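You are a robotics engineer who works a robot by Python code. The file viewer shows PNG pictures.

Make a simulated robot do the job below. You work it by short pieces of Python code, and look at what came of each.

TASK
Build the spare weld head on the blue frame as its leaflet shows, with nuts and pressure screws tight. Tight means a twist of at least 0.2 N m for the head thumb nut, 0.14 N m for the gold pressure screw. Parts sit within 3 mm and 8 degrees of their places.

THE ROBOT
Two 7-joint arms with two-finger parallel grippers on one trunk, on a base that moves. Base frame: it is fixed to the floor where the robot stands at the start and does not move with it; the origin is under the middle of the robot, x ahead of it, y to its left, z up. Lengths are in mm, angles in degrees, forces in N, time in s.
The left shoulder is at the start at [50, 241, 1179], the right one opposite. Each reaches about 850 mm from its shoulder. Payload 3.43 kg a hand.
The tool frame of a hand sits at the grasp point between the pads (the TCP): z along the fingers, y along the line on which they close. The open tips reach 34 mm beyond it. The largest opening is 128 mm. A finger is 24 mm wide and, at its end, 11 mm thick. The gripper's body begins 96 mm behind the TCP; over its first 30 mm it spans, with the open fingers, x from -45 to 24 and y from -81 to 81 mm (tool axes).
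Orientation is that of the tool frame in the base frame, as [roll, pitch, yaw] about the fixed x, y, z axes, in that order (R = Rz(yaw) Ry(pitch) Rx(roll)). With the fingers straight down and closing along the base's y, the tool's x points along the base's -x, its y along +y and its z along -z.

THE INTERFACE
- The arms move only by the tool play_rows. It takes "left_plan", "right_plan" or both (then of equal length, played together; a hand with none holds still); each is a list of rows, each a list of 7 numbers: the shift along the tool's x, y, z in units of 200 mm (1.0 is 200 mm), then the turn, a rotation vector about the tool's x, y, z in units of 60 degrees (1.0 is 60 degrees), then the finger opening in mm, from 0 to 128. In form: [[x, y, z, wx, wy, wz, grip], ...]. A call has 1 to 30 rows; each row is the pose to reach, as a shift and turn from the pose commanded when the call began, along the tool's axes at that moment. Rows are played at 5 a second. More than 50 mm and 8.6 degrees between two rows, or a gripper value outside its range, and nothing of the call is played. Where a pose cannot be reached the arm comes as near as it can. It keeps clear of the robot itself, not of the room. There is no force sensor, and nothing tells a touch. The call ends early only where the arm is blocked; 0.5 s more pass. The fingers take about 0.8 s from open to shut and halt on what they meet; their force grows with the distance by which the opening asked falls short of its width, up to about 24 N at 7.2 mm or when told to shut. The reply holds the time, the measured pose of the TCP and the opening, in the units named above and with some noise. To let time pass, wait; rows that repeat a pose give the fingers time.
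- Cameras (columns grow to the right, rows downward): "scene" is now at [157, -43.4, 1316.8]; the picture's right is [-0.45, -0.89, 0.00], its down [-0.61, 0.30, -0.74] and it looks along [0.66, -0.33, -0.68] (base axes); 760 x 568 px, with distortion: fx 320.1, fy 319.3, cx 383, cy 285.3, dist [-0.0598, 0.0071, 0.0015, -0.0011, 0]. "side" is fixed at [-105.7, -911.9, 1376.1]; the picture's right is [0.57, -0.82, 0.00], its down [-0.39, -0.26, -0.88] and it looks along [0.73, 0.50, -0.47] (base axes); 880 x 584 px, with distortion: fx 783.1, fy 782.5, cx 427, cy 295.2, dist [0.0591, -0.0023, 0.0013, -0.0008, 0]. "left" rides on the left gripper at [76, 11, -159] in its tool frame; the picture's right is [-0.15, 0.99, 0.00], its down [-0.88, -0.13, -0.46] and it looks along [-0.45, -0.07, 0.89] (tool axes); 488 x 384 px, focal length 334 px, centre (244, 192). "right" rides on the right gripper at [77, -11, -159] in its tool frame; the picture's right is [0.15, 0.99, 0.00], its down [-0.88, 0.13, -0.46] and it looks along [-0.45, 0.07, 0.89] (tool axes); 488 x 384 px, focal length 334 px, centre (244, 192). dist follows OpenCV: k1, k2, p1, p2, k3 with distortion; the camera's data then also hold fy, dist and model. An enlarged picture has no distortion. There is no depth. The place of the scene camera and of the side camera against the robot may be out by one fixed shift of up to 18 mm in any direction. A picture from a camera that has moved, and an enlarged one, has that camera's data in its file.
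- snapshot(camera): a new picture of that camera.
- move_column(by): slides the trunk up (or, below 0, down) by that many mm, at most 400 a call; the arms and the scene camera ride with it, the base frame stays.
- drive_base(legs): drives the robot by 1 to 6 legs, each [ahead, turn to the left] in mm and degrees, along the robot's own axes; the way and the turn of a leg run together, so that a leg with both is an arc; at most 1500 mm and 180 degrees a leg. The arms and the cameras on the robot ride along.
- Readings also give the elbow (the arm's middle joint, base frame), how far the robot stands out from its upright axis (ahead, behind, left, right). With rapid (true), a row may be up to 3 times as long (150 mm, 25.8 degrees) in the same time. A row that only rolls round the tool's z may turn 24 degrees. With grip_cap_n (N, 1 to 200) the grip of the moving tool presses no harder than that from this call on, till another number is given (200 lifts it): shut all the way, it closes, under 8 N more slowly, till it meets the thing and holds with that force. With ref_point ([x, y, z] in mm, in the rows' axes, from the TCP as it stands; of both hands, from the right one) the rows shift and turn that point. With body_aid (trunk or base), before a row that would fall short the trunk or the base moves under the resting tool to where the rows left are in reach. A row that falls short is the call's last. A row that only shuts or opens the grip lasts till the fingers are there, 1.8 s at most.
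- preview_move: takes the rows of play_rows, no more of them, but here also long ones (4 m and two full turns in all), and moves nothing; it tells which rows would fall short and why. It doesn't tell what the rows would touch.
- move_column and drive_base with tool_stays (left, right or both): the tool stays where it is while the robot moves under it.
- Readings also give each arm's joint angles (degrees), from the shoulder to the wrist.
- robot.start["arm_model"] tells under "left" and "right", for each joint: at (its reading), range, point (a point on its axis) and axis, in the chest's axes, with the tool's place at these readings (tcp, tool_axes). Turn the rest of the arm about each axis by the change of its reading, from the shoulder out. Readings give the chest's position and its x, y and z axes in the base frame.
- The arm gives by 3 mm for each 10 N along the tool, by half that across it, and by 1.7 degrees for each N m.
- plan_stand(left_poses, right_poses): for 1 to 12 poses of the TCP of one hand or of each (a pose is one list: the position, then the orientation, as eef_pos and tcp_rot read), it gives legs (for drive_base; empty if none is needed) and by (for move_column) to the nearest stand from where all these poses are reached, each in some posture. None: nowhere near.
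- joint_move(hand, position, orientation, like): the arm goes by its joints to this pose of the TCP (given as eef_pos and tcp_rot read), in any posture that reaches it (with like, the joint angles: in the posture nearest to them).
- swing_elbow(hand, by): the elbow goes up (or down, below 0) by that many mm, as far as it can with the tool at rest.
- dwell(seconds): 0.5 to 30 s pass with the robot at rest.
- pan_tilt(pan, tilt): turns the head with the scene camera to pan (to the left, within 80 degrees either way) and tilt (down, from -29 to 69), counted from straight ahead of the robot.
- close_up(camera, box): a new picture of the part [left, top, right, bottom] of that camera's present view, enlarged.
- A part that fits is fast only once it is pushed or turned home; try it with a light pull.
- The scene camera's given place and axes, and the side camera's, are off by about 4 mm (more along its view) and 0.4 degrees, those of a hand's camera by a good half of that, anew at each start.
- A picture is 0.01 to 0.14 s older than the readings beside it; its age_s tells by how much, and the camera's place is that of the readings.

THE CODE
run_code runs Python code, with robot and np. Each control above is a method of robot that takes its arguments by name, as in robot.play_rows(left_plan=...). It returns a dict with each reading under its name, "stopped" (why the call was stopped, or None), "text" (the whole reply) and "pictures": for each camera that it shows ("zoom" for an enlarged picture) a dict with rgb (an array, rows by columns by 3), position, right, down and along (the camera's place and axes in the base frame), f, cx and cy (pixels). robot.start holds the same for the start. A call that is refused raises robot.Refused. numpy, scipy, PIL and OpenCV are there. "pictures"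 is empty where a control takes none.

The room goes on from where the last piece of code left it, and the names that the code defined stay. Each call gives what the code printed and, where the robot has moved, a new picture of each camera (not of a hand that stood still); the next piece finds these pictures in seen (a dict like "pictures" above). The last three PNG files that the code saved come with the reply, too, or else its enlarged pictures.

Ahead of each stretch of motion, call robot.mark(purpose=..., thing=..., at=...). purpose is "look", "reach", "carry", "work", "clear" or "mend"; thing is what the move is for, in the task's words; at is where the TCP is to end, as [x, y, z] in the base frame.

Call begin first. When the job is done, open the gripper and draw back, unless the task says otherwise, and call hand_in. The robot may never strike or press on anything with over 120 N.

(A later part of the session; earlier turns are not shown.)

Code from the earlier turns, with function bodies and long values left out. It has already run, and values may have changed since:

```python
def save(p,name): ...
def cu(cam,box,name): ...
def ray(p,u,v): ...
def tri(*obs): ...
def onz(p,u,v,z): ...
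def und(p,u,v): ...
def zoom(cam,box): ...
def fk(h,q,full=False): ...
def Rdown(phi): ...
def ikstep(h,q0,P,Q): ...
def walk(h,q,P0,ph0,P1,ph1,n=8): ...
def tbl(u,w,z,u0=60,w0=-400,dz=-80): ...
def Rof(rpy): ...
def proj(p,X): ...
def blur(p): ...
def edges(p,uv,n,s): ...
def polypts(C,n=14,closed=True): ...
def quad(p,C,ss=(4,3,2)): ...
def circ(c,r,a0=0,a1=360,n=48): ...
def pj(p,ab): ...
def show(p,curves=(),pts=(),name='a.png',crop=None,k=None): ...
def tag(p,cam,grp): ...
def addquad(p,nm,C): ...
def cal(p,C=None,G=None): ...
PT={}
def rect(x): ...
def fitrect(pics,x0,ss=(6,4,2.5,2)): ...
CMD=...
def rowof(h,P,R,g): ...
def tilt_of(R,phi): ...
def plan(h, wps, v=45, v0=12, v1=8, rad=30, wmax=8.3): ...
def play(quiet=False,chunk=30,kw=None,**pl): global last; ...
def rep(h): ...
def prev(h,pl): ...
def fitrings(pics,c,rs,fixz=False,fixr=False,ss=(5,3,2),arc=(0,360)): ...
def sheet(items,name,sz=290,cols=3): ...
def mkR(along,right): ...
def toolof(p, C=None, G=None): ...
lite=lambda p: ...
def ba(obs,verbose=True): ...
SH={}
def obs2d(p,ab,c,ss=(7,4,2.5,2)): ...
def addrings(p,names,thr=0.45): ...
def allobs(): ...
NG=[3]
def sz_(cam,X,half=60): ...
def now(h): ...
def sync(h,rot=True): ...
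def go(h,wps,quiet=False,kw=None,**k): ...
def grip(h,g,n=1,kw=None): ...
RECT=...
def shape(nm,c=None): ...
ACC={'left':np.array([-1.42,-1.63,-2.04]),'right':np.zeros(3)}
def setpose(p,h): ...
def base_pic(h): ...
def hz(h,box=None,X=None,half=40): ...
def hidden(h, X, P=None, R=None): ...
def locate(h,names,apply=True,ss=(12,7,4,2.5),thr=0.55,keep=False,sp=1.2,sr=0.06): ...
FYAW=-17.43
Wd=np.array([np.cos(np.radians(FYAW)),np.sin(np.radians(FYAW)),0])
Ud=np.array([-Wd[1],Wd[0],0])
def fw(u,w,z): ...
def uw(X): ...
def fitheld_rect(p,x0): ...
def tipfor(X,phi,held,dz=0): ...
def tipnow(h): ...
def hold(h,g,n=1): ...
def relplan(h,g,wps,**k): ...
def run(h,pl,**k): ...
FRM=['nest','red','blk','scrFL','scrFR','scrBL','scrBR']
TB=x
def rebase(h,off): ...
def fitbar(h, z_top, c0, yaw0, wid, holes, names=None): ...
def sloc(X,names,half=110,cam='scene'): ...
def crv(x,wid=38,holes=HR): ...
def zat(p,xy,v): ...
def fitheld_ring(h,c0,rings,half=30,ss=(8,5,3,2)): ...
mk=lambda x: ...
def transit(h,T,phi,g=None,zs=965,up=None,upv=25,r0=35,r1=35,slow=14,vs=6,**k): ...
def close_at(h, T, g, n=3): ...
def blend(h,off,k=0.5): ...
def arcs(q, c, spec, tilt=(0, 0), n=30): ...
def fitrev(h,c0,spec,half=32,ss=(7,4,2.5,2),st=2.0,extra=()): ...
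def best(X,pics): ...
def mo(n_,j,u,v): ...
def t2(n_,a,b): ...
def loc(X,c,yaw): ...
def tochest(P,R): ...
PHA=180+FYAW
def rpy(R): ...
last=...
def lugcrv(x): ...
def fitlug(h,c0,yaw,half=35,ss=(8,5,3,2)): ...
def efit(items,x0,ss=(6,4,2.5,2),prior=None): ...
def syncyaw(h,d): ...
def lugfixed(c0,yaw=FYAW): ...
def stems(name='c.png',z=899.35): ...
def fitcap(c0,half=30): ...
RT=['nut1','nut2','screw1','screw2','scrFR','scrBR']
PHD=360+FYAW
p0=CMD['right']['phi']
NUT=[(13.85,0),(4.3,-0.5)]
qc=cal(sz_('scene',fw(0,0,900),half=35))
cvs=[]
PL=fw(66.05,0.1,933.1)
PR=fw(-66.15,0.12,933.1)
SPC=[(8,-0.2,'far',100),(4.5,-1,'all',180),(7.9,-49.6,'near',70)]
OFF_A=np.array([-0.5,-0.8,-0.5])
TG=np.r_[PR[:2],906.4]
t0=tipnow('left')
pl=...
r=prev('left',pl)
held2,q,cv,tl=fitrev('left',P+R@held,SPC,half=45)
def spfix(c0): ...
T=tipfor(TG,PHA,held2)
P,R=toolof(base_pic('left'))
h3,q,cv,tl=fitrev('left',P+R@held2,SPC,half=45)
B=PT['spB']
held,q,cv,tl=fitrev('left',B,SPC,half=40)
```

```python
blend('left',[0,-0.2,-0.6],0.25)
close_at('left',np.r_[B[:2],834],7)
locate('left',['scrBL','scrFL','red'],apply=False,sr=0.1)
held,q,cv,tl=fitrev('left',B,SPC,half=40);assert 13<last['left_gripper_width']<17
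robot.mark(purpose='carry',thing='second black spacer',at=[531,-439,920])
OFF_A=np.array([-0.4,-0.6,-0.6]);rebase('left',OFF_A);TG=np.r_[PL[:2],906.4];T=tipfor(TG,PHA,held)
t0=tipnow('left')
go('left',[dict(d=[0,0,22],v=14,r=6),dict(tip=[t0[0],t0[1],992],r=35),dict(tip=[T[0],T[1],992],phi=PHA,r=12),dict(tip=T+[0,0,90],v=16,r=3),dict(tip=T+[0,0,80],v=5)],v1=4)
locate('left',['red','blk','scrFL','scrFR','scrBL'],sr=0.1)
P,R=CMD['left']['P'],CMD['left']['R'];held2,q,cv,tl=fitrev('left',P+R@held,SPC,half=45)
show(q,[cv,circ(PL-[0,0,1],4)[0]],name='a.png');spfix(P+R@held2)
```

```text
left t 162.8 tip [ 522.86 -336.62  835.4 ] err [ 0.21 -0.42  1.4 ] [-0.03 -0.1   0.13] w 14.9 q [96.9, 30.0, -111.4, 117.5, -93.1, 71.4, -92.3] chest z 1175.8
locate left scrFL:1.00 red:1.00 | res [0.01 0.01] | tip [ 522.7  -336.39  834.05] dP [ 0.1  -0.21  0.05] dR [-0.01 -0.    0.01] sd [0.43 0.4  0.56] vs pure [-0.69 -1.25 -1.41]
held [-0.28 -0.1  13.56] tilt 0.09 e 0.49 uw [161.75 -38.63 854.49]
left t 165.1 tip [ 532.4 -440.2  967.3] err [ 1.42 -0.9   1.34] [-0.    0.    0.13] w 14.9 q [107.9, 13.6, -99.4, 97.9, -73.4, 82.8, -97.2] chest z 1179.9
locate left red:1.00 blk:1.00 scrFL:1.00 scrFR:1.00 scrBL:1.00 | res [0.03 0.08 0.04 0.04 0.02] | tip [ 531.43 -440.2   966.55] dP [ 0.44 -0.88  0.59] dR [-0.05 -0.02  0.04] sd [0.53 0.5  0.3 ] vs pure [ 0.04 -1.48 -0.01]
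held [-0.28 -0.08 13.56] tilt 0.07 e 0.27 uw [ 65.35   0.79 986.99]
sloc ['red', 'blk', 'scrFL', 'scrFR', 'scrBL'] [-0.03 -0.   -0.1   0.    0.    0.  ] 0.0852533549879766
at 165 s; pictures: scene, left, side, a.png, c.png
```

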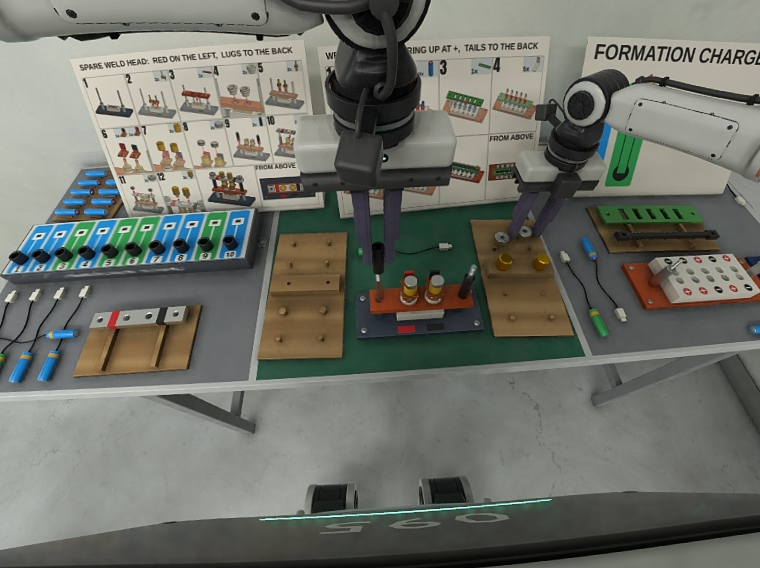

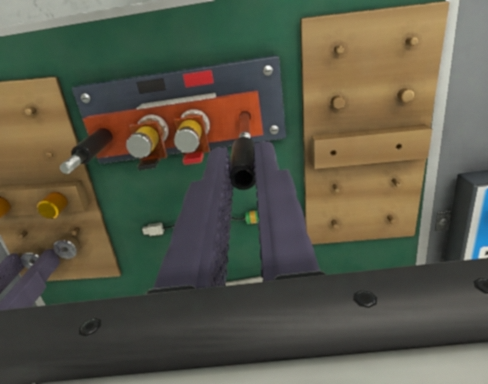

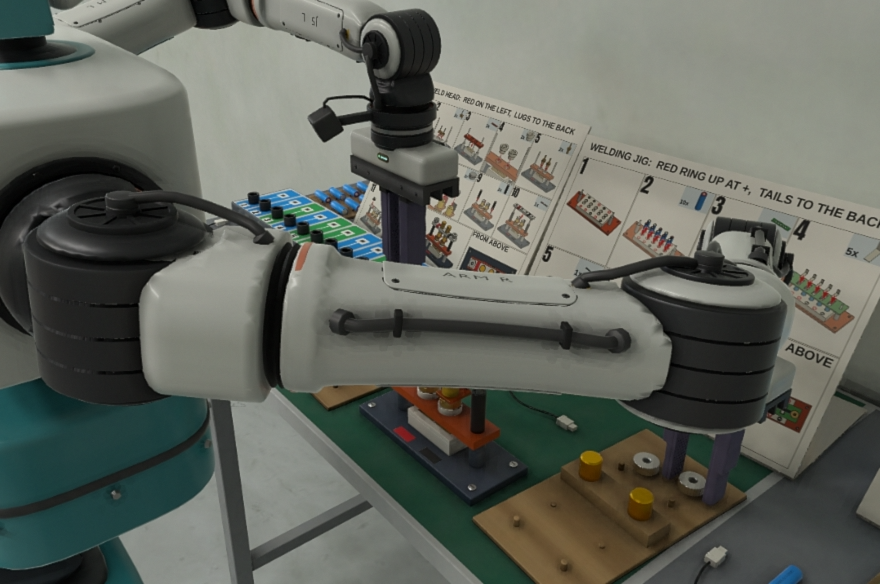

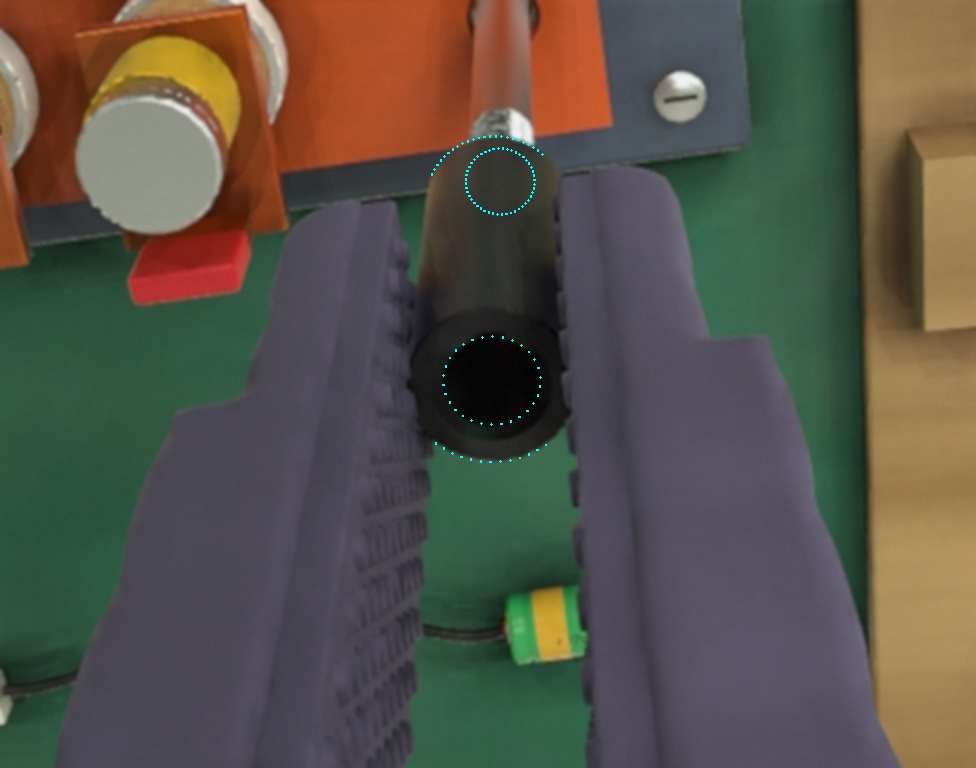

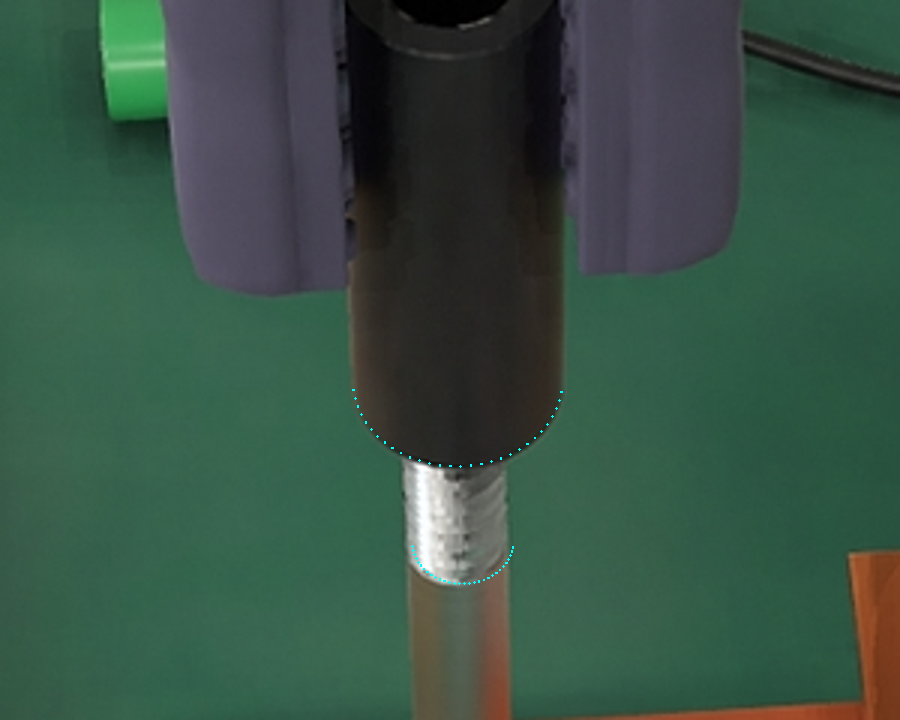

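```python
blend('left',OFF_A,0.35);T=tipfor(TG,PHA,held2)
go('left',[dict(tip=T+[0,0,78.3],v=2.2,r=0.5),dict(tip=T+[0,0,68],v=3.5,r=1),dict(tip=T+[0,0,14],v=14,r=1),dict(tip=T+[0,0,0.8],v=6)],v0=2.2,v1=3)
locate('left',['red','blk','scrFL','scrFR','scrBL'],sr=0.1,apply=False)
P,R=toolof(base_pic('left'));h3,q,cv,tl=fitrev('left',P+R@held2,SPC,half=45);show(q,[cv],name='b.png')
assert (P+R@h3)[2]<908.5 and np.linalg.norm(h3-held2)<0.7 and abs(tl)<2
robot.mark(purpose='clear',thing='second black spacer',at=[531,-439,921]);grip('left',24)
robot.mark(purpose='reach',thing='grey top bar',at=[666,-56,849])
rebase('left',[1.8,-0.4,-0.2]);t0=tipnow('left');ph=270+TB[3]
pl=plan('left',[dict(d=[0,0,52],v=25,r=6),dict(tip=[t0[0],t0[1],962],phi=PHA+4,r=18),dict(tip=[TB[0],TB[1],945],phi=ph-12,g=42,r=55),dict(tip=[TB[0],TB[1],850],phi=ph,v=30,r=4),dict(tip=[TB[0],TB[1],830],v=18,r=3),dict(tip=[TB[0],TB[1],815],v=6)],v1=4)
r=prev('left',pl);assert 'every row' in r['text'];run('left',pl)
for nm in ('topL','topR','topML','topMR'): SH[nm]=[(5.3,0.8)]
RECT['topbar']=[TB[3],160.1,28.05];PT['topbar']=TB[:3].copy()
HT=[(66,4.55),(-66,4.55),(19,4.55),(-19,4.55)]
x,e,q,cv=fitbar('left',824,TB[:2],TB[3],28.05,HT);P,R=CMD['left']['P'],CMD['left']['R'];print(x,e,R.T@(x[:3]-P),x[3]-(CMD['left']['phi']-270))
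show(q,[cv],name='a.png')
```

```text
left t 167.4 tip [ 531.16 -439.42  887.6 ] err [ 0.13 -0.08  0.84] [-0.03 -0.1  -0.07] w 14.9 q [101.3, 12.5, -106.1, 99.3, -81.1, 75.0, -95.1] chest z 1177.3
locate left red:1.00 blk:1.00 scrFL:1.00 scrFR:1.00 | res [0.03 0.06 0.03 0.03] | tip [ 530.4  -439.03  886.12] dP [-0.56  0.27 -0.65] dR [0.02 0.02 0.01] sd [0.44 0.39 0.32] vs pure [-0.67 -0.9  -0.86]
held [-0.19 -0.02 13.56] tilt -0.01 e 0.21 uw [ 66.2   -0.61 906.55]
left t 168.2 tip [ 531.16 -439.42  887.6 ] err [ 0.13 -0.08  0.84] [-0.03 -0.1  -0.07] w 23.5 q [101.3, 12.5, -106.1, 99.3, -81.1, 75.0, -95.1] chest z 1177.4
18 rows; every row is in reach
left t 172.3 tip [664.4 -56.9 814.8] err [-1.64 -1.14 -0.2 ] [-0.   -0.   -0.02] w 41.8 q [101.9, 72.9, -121.9, 103.9, -91.5, 69.1, -57.9] chest z 1180.1
[667.7  -55.26 824.36 -16.22   0.61] 0.5393880538128588 [-0.94 -1.45 24.64] 0.05388990557729301
at 172 s; pictures: scene, left, side, b.png, a.png
```

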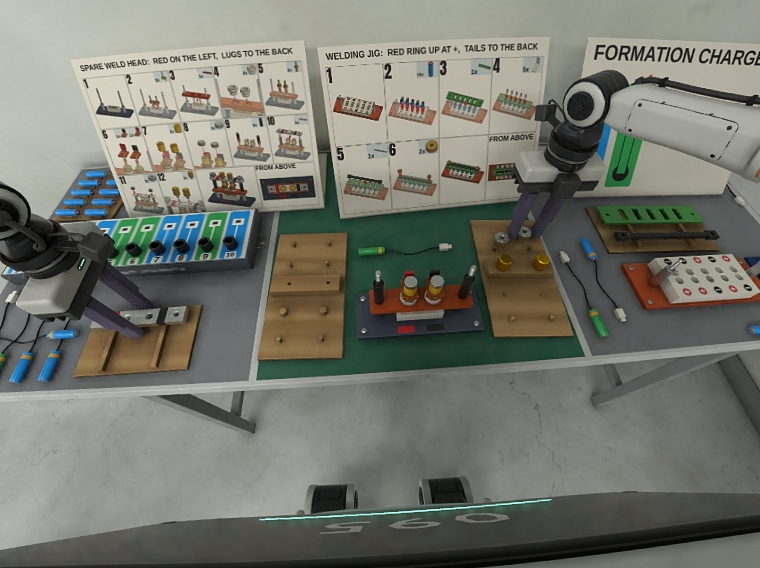

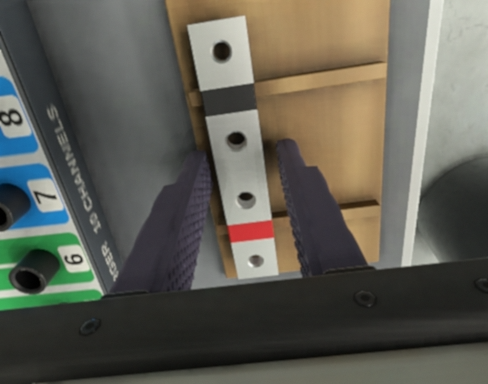

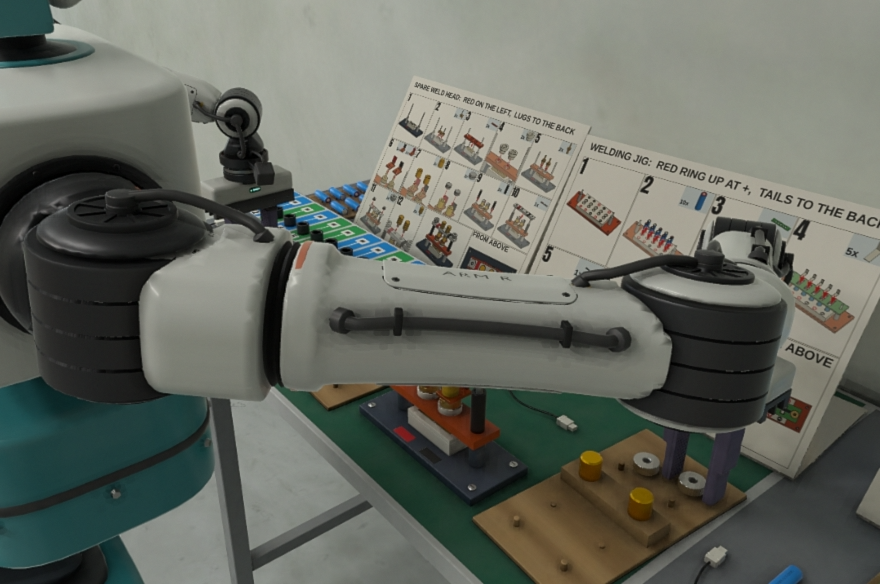

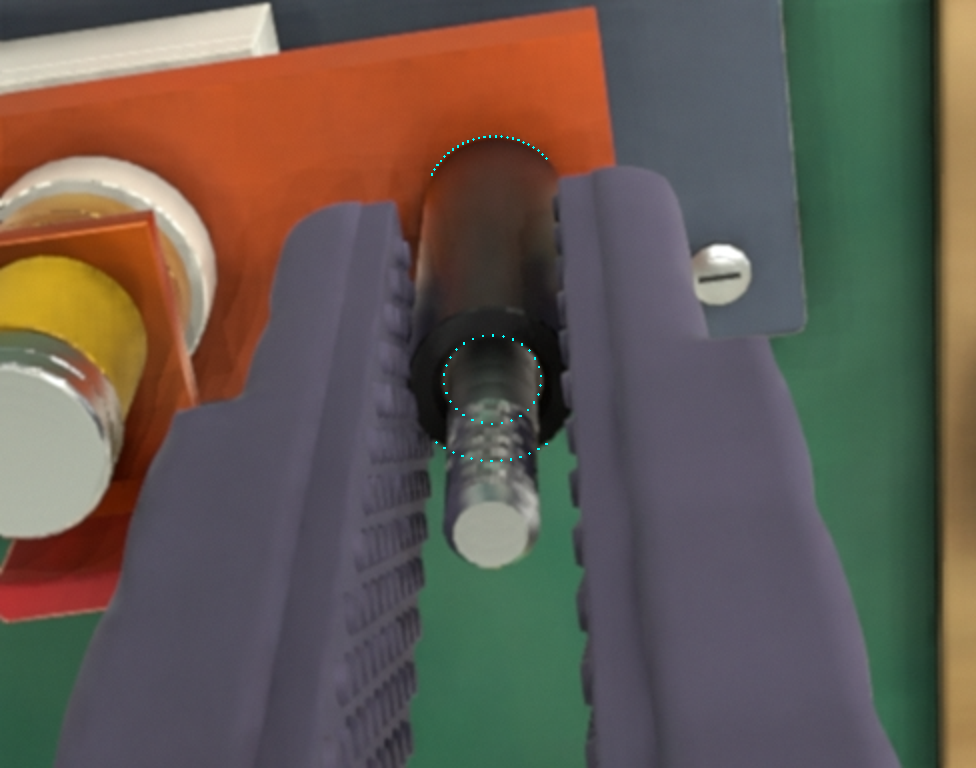

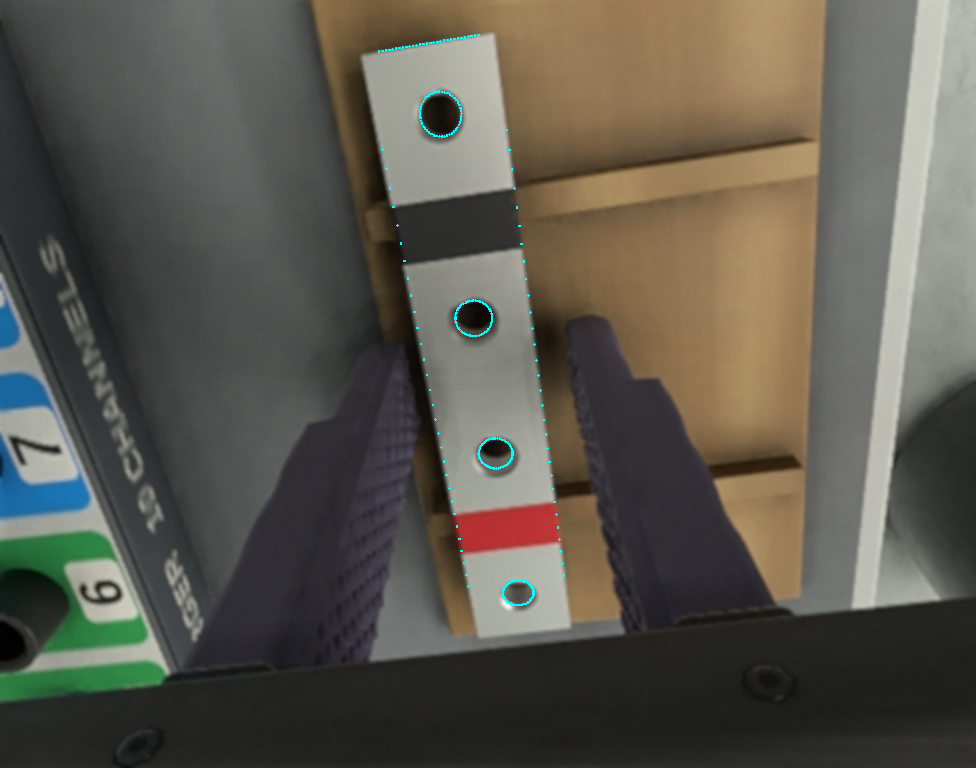

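```python
rebase('left',ACC['left']+[-1.4,-0.4,-0.3])
close_at('left',np.r_[TB[:2],814.6],19)
x,e,q,cv=fitbar('left',824,TB[:2],TB[3],28.05,HT);P,R=CMD['left']['P'],CMD['left']['R'];held=R.T@(x[:3]-P);dyaw=x[3]-(CMD['left']['phi']-270);print(x,e,held,dyaw)
assert 25<last['left_gripper_width']<29
robot.mark(purpose='carry',thing='grey top bar',at=[511,-502,941])
OFF_F=np.array([-0.3,-1.0,-0.5]);rebase('left',OFF_F)
ph=270+FYAW-0.2;T=tipfor(fw(-0.05,0.1,916.4),ph+0.2,held);t0=tipnow('left')
go('left',[dict(d=[0,0,30],v=16,r=10),dict(tip=[t0[0],t0[1],968],r=70),dict(tip=[T[0],T[1],968],phi=ph,r=16),dict(tip=[T[0],T[1],948],v=14,r=3),dict(tip=[T[0],T[1],938],v=5)],v1=4)
locate('left',['blk','red','scrBR','scrFR'],sr=0.08)
H4=sloc(fw(0,0,890),FRM,half=115);qs=cal(H4)
P,R=CMD['left']['P'],CMD['left']['R'];c0=P+R@held
qz=cal(hz('left',X=c0,half=125));crt=lambda x:crv(x,28.05,HT)
x0=np.r_[c0,FYAW];ok=~hidden('left',crt(x0)[0])
x,e=efit([(qz,lambda x:(proj(qz,crt(x)[0][ok]),proj(qz,crt(x)[1][ok]))),(qs,lambda x:pj(qs,crt(x)))],x0,(5,3,2));print('hand only',uw(c0),'joint',uw(x[:3]),x[3]-FYAW,e)
H5=hz('left',X=fw(-66,0,940),half=20)
show(cal(H5),[circ(PR,3)[0],crt(x)[0]],name='a.png');show(qs,[crt(x)[0]],name='b.png')
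```

```text
left t 173.2 tip [666.54 -55.67 814.  ] err [ 0.46  0.16 -0.6 ] [-0.12 -0.07 -0.02] w 27.4 q [101.8, 72.8, -121.9, 103.5, -91.3, 69.0, -58.2] chest z 1180.1
[665.84 -56.21 824.22 -16.25   0.57] 0.49888012929689884 [ 0.49  0.06 24.38] 0.027994535956391786
left t 177.1 tip [ 511.56 -502.62  938.9 ] err [-0.13 -0.51  0.9 ] [-0.03 -0.1  -0.17] w 27.4 q [107.4, 0.8, -104.1, 87.6, -71.6, 77.6, -6.8] chest z 1178.2
locate left blk:1.00 red:1.00 scrBR:0.97 | res [0.16 0.05 0.15] | tip [ 511.33 -502.68  937.52] dP [-0.29 -0.58 -0.48] dR [-0.    0.01 -0.1 ] sd [0.42 0.42 0.36] vs pure [-0.59 -1.58 -0.98]
sloc ['red', 'blk', 'scrFL', 'scrFR', 'scrBL'] [-0.08  0.01 -0.13  0.    0.01  0.  ] 0.07149448782003844
hand only [ -0.69  -0.01 947.14] joint [ -0.43  -0.07 947.53] -0.38998101975417043 0.4812386380039363
at 177 s; pictures: scene, left, side, a.png, b.png
```

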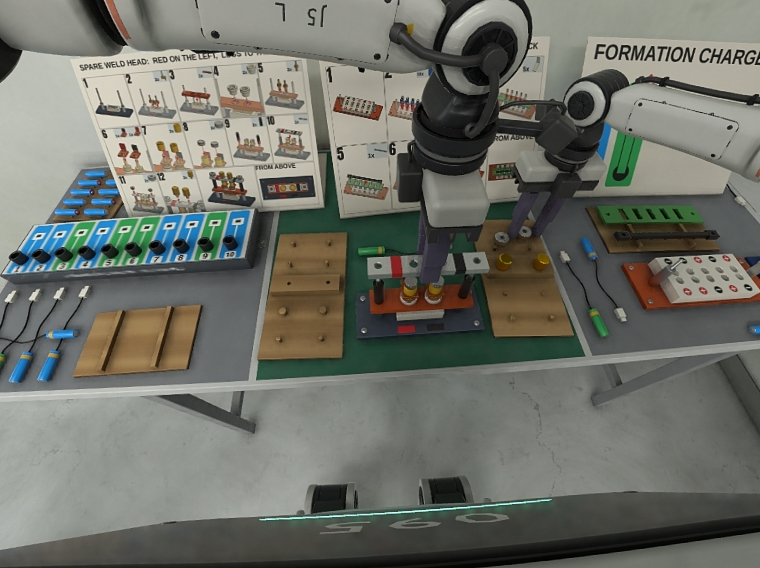

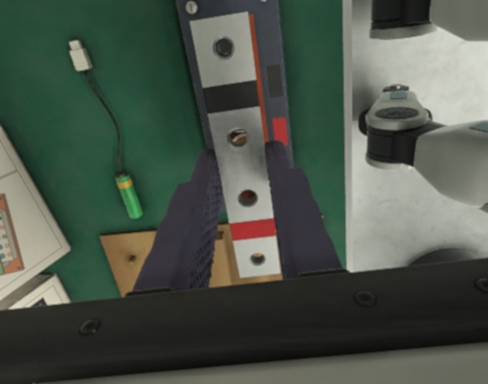

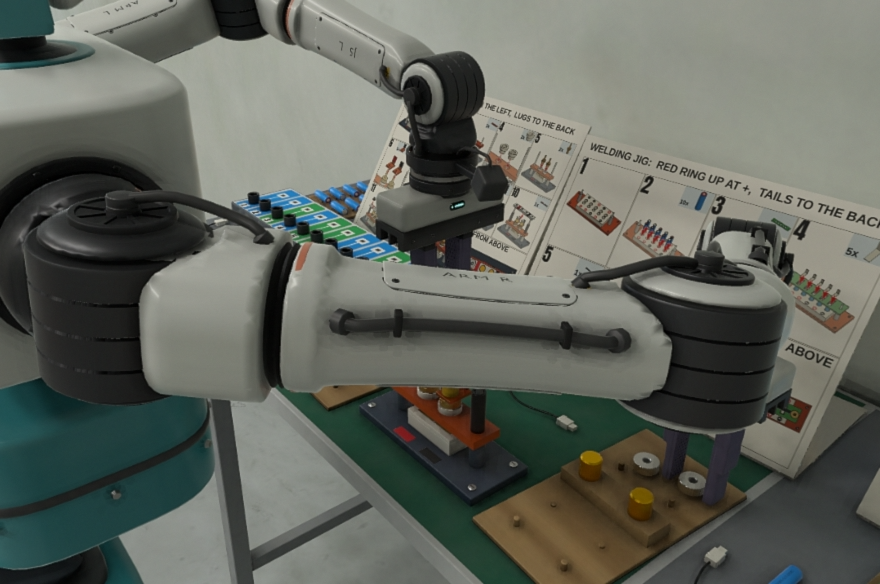

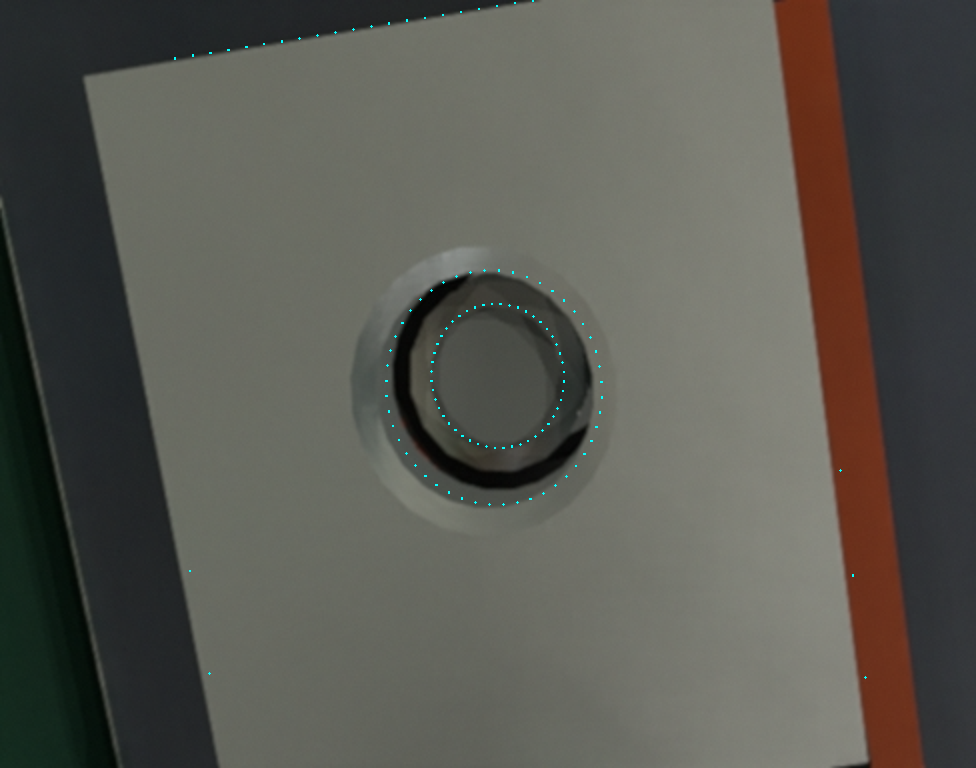

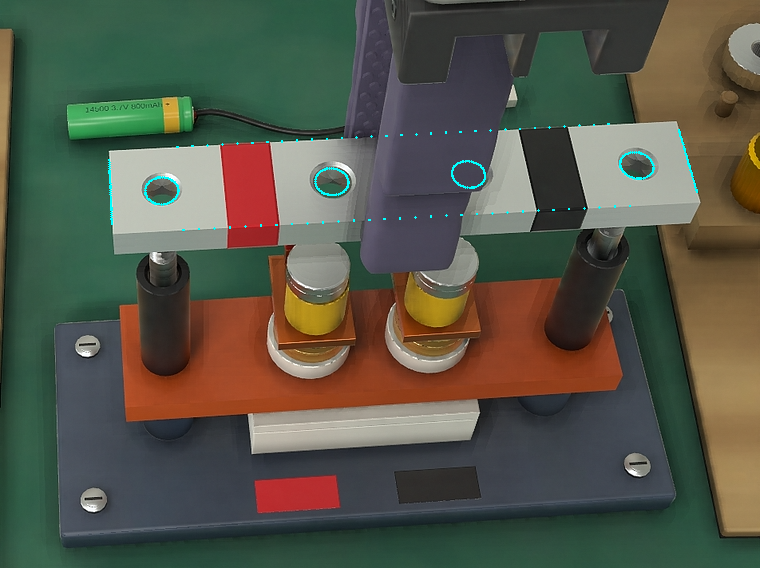

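```python
t0=tipnow('left')+Ud*0.15+Wd*0.05;ph=CMD['left']['phi']+0.25
go('left',[dict(tip=t0+[0,0,-2.5],phi=ph,v=2.5,r=0.5),dict(tip=t0+[0,0,-14],v=4,r=1),dict(tip=t0+[0,0,-30.6],v=6)],v0=2.5,v1=3)
H4=sloc(fw(0,0,890),FRM,half=115);qs=cal(H4)
x,e=efit([(qs,lambda x:pj(qs,crt(np.r_[fw(x[0],0.1,x[1]),FYAW+x[2]])))],[0,917,0],(5,3,2));print(x,e)
show(qs,[crt(np.r_[fw(x[0],0.1,x[1]),FYAW+x[2]])[0]],name='b.png')
```

```text
left t 178.9 tip [ 512.67 -501.16  907.3 ] err [1.17 1.35 0.38] [ 0.07 -0.13 -0.02] w 27.4 q [104.6, 0.4, -106.4, 88.1, -74.3, 74.7, -5.6] chest z 1178.2
sloc ['red', 'blk', 'scrFL', 'scrFR', 'scrBL'] [-0.06  0.01 -0.12  0.    0.01  0.  ] 0.07513674331948804
[  0.5  917.01   0.17] 0.3519402977822551
at 179 s; pictures: scene, left, side, b.png
```

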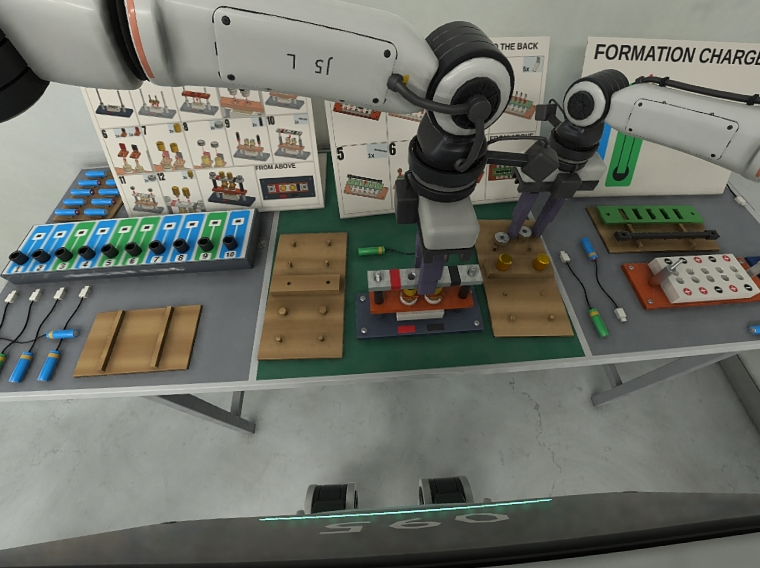

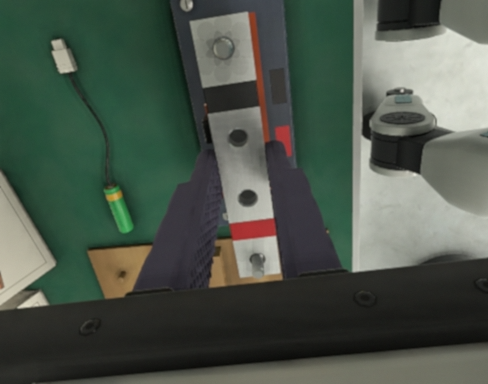

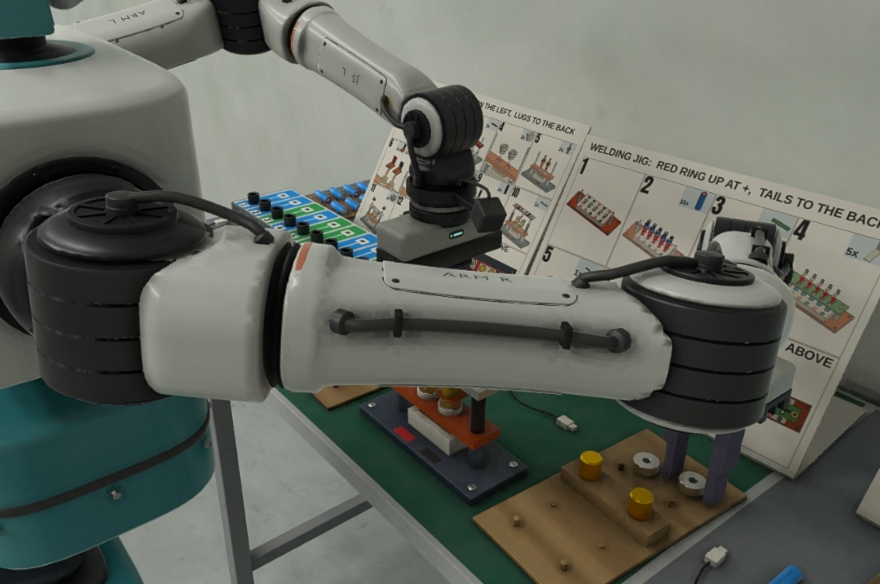

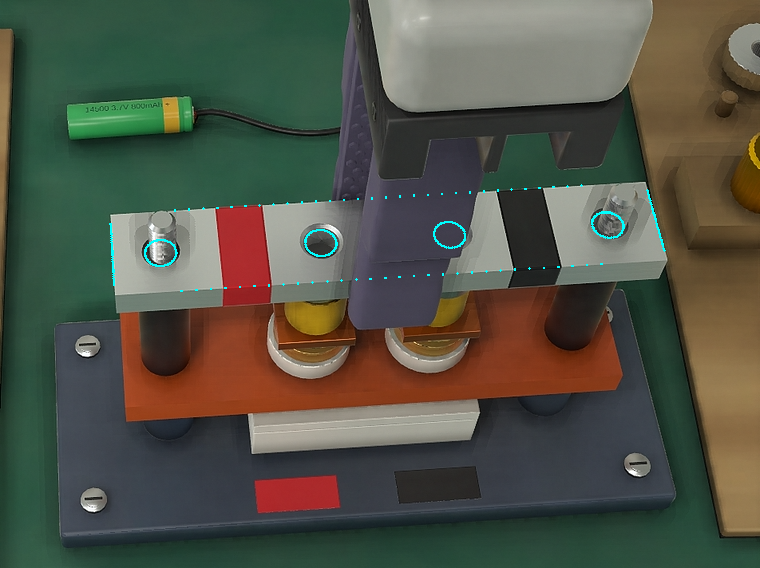

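```python
PK=fw(330,-50,1010)
robot.mark(purpose='clear',thing='grey top bar',at=(PK+[0,0,34]).round().tolist());grip('left',38)
t0=tipnow('left')
go('left',[dict(d=[0,0,16],v=14,r=4),dict(tip=[t0[0],t0[1],985],r=40),dict(tip=PK,g=70)],v1=12)
H4=sloc(fw(0,0,890),FRM,half=115);qs=cal(H4)
x,e=efit([(qs,lambda x:pj(qs,crt(np.r_[fw(x[0],x[1],916.4),FYAW+x[2]])))],[0,0,0],(5,3,2));print('top bar',x,e);TBX=x
show(qs,[crt(np.r_[fw(x[0],x[1],916.4),FYAW+x[2]])[0]],name='b.png')
robot.mark(purpose='reach',thing='head thumb nut',at=[591,-770,843])
NG[0]+=1;B=PT['nut2'];SH['nut1']=SH['nut2']=[(13.8,0),(5.0,0)]
locate('right',['nut1','nut2'],sr=0.08,thr=0.4)
def fitnut(c0,half=30,freez=False,ss=(8,5,3,2)):
    p=hz('right',X=c0,half=half);q=cal(p);P,R=toolof(p);sp=[(13.8,0,'all',180),(5.0,0,'all',180)]
    f=lambda x:arcs(q,x,sp,n=70);ok=~hidden('right',f(c0)[0])
    x,e=efit([(q,lambda x:(proj(q,f(x)[0][ok]),proj(q,f(x)[1][ok])))],c0,ss,prior=lambda x:np.array([(x[2]-c0[2])*(0.02 if freez else 30)]))
    held=R.T@(x-P);print('nut held',held,'uw',uw(x),'e',round(e,2));return held,q,f(x)[0][ok]
fitnut(B);held,q,cv=fitnut(B,freez=True)
qd=cal(sz_('side',B,half=40));P,R=CMD['right']['P'],CMD['right']['R']
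fc=np.array([P+R@[sx*11.55,sy*(38/2+0.87),34] for sx in (1,-1) for sy in (1,-1)])
show(qd,[shape('nut2')[0]],[fc],name='a.png')
```

```text
left t 179.9 tip [ 512.67 -501.16  907.3 ] err [1.17 1.35 0.38] [ 0.07 -0.13 -0.02] w 38.7 q [104.6, 0.4, -106.5, 88.0, -74.3, 74.7, -5.6] chest z 1178.2
left t 182.9 tip [ 562.43 -170.74 1009.4 ] err [ 0.02  1.94 -0.6 ] [-0.07  0.13 -0.12] w 73.0 q [123.4, 65.1, -106.4, 125.2, -70.8, 93.5, -30.5] chest z 1177.1
sloc ['red', 'blk', 'scrFL', 'scrFR', 'scrBL'] [-0.05 -0.03 -0.12  0.    0.01  0.  ] 0.0874068493752052
top bar [0.54 0.13 0.13] 1.0459031123660876
locate right nut1:0.94 nut2:0.75 | res [0.03 0.03] | tip [ 591.76 -770.68  811.21] dP [-0.18  0.1  -0.57] dR [-0.   -0.   -0.01] sd [0.34 0.3  0.54] vs pure [ 0.37 -0.62 -0.69]
nut held [-0.41 -0.27 27.44] uw [-231.53  156.65  817.77] e 0.39
nut held [-0.77 -0.22 28.33] uw [-231.58  156.29  816.88] e 0.43
at 183 s; pictures: scene, left, side, b.png, a.png
```

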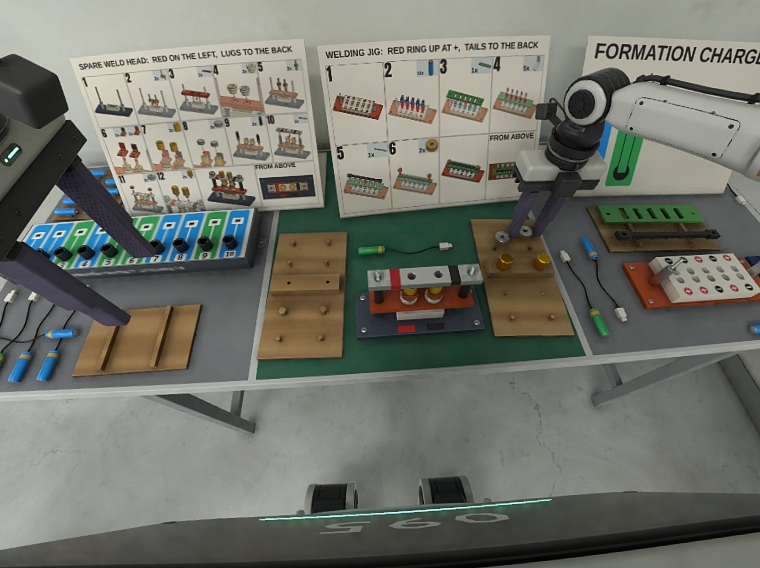

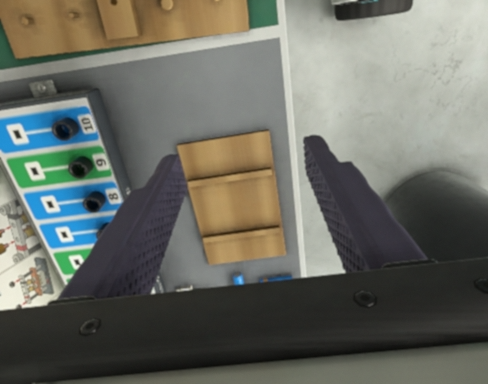

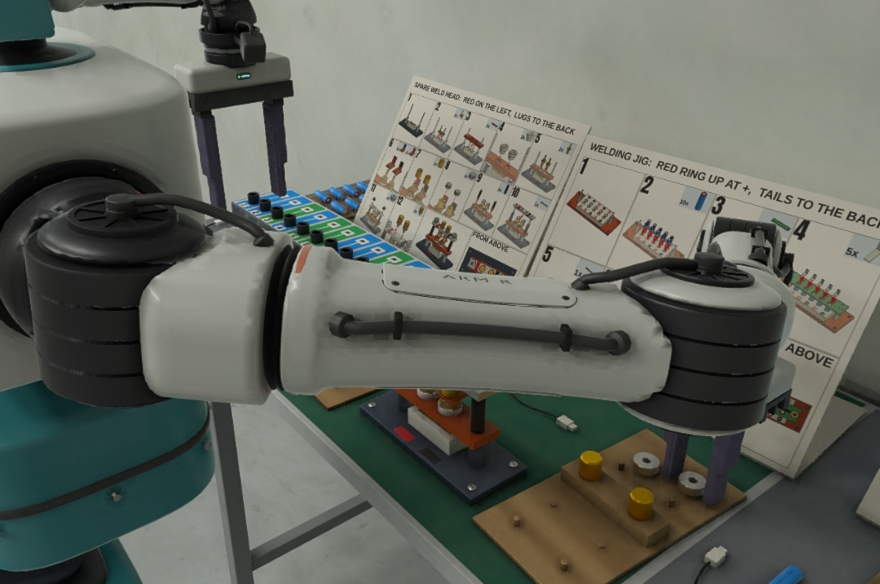

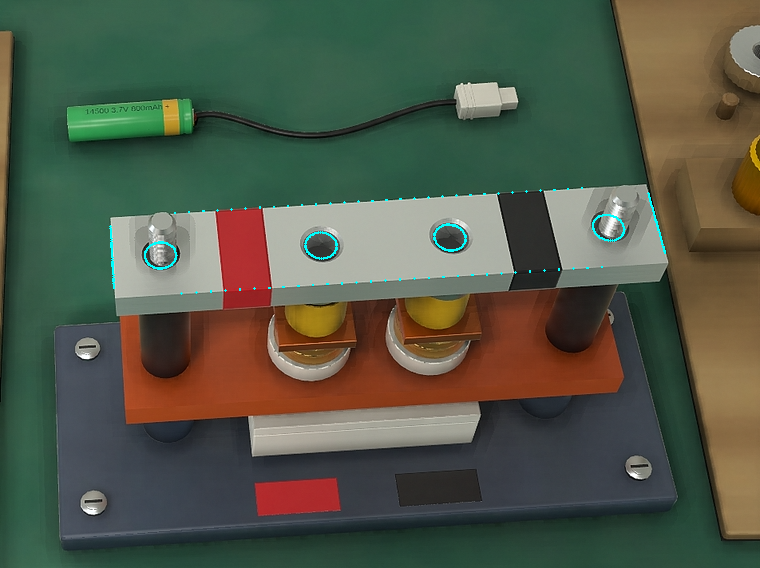

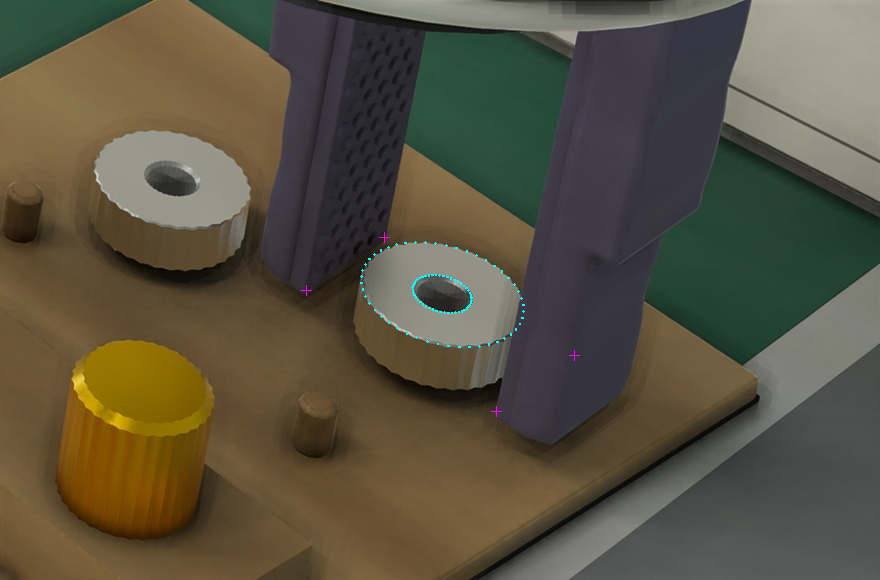

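```python
close_at('right',np.r_[B[:2],809.2],19)
locate('right',['nut1'],apply=False,thr=0.4)
held,q,cv=fitnut(B);assert 25<last['right_gripper_width']<29
robot.mark(purpose='carry',thing='head thumb nut',at=[531,-439,965])
OFF_R=np.array([0.5,0,-0.4]);rebase('right',OFF_R);PH0=403;TG=np.r_[PL[:2],950];T=tipfor(TG,PH0,held);t0=tipnow('right');p0=CMD['right']['phi']
pl=plan('right',[dict(d=[0,0,18],v=12,r=5),dict(tip=[t0[0],t0[1],968],r=60),dict(tip=[T[0],T[1],968],phi=PH0,r=14),dict(tip=T+[0,0,10],v=14,r=3),dict(tip=T,v=5)],v1=4)
r=prev('right',pl);assert 'every row' in r['text'];run('right',pl);print(last['text'])
locate('right',['red','blk','scrFL','scrFR','scrBL','scrBR'],sr=0.1)
P,R=CMD['right']['P'],CMD['right']['R'];held2,q,cv=fitnut(P+R@held,half=40)
show(q,[cv,circ(PL,3)[0]],name='a.png')
def fingers(h='right'):
    P,R=toolof(base_pic(h));g=last[h+'_gripper_width'];return np.array([P+R@[sx*11.55,sy*(g/2+0.87),34] for sx in (1,-1) for sy in (1,-1)])
c=P+R@held2;qd=cal(sz_('side',PL,half=35));show(qd,[circ(c,13.8)[0],circ(c-[0,0,9.7],13.8,130,290)[0],circ(PL-[0,0,8],4,130,290)[0]],[fingers()],name='b.png')
```

```text
right t 183.8 tip [ 592.09 -770.    810.7 ] err [0.42 0.25 1.5 ] [ 0.01 -0.32 -0.07] w 26.0 q [83.5, 39.4, -97.6, 69.2, 89.4, -77.0, -150.6] chest z 1177.1
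locate right nut1:0.86 | res [0.01] | tip [ 591.8  -770.77  808.89] dP [ 0.31 -0.52 -0.31] dR [-0. -0.  0.] sd [0.48 0.43 1.06] vs pure [ 0.68 -1.14 -1.  ]
nut held [-0.4  -0.02 25.12] uw [-231.86  156.73  817.77] e 0.29
15 rows; every row is in reach
right t 187.3 tip [ 530.2  -439.42  940.  ] err [-1.33 -0.28 -1.12] [ 0.14 -0.01 -0.1 ] w 25.8 q [96.3, 13.6, -91.2, 98.1, 96.2, -89.3, -156.8] chest z 1178.8
time: 187.3
left_eef_pos: [562.4, -171.0, 1043.6]
left_tcp_rot: [-180.0, 0.0, -107.5]
left_gripper_width: 70.2
left_joint angles: [123.2, 65.0, -106.5, 125.3, -71.0, 93.3, -30.4]
left_elbow: [479.7, 116.6, 1254.2]
right_eef_pos: [530.2, -439.5, 974.0]
right_tcp_rot: [-179.9, -0.1, 42.9]
right_gripper_width: 25.8
right_joint angles: [96.3, 13.6, -91.2, 98.1, 96.2, -89.3, -156.8]
right_elbow: [391.9, -708.7, 1210.2]
right joints allow a turn about the tool's z of: [360.0, -10.0]
trunk travel left (down, up): [-350.0, 51.0]
robot x, y, heading: [150.0, -316.8, -18.5]
stands out: [472.0, 280.0, 579.0, 344.0]
chest position: [148.2, -315.8, 1178.8]
chest axes: [[0.9494, -0.3141, 0.0], [0.3141, 0.9494, 0.0], [0.0, 0.0, 1.0]]
head pan, tilt: [-3.1, 58.1]
locate right red:0.16 blk:0.39 scrFL:0.94 scrBL:1.00 | res [0.02 0.02] | tip [ 531.05 -439.44  940.78] dP [-0.48 -0.22 -0.35] dR [-0.01  0.01 -0.  ] sd [0.52 0.52 0.7 ] vs pure [ 0.02 -0.22 -0.75]
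nut held [-0.42 -0.07 25.13] uw [ 65.7   -0.34 949.65] e 0.36
at 187 s; pictures: scene, right, side, a.png, b.png
```

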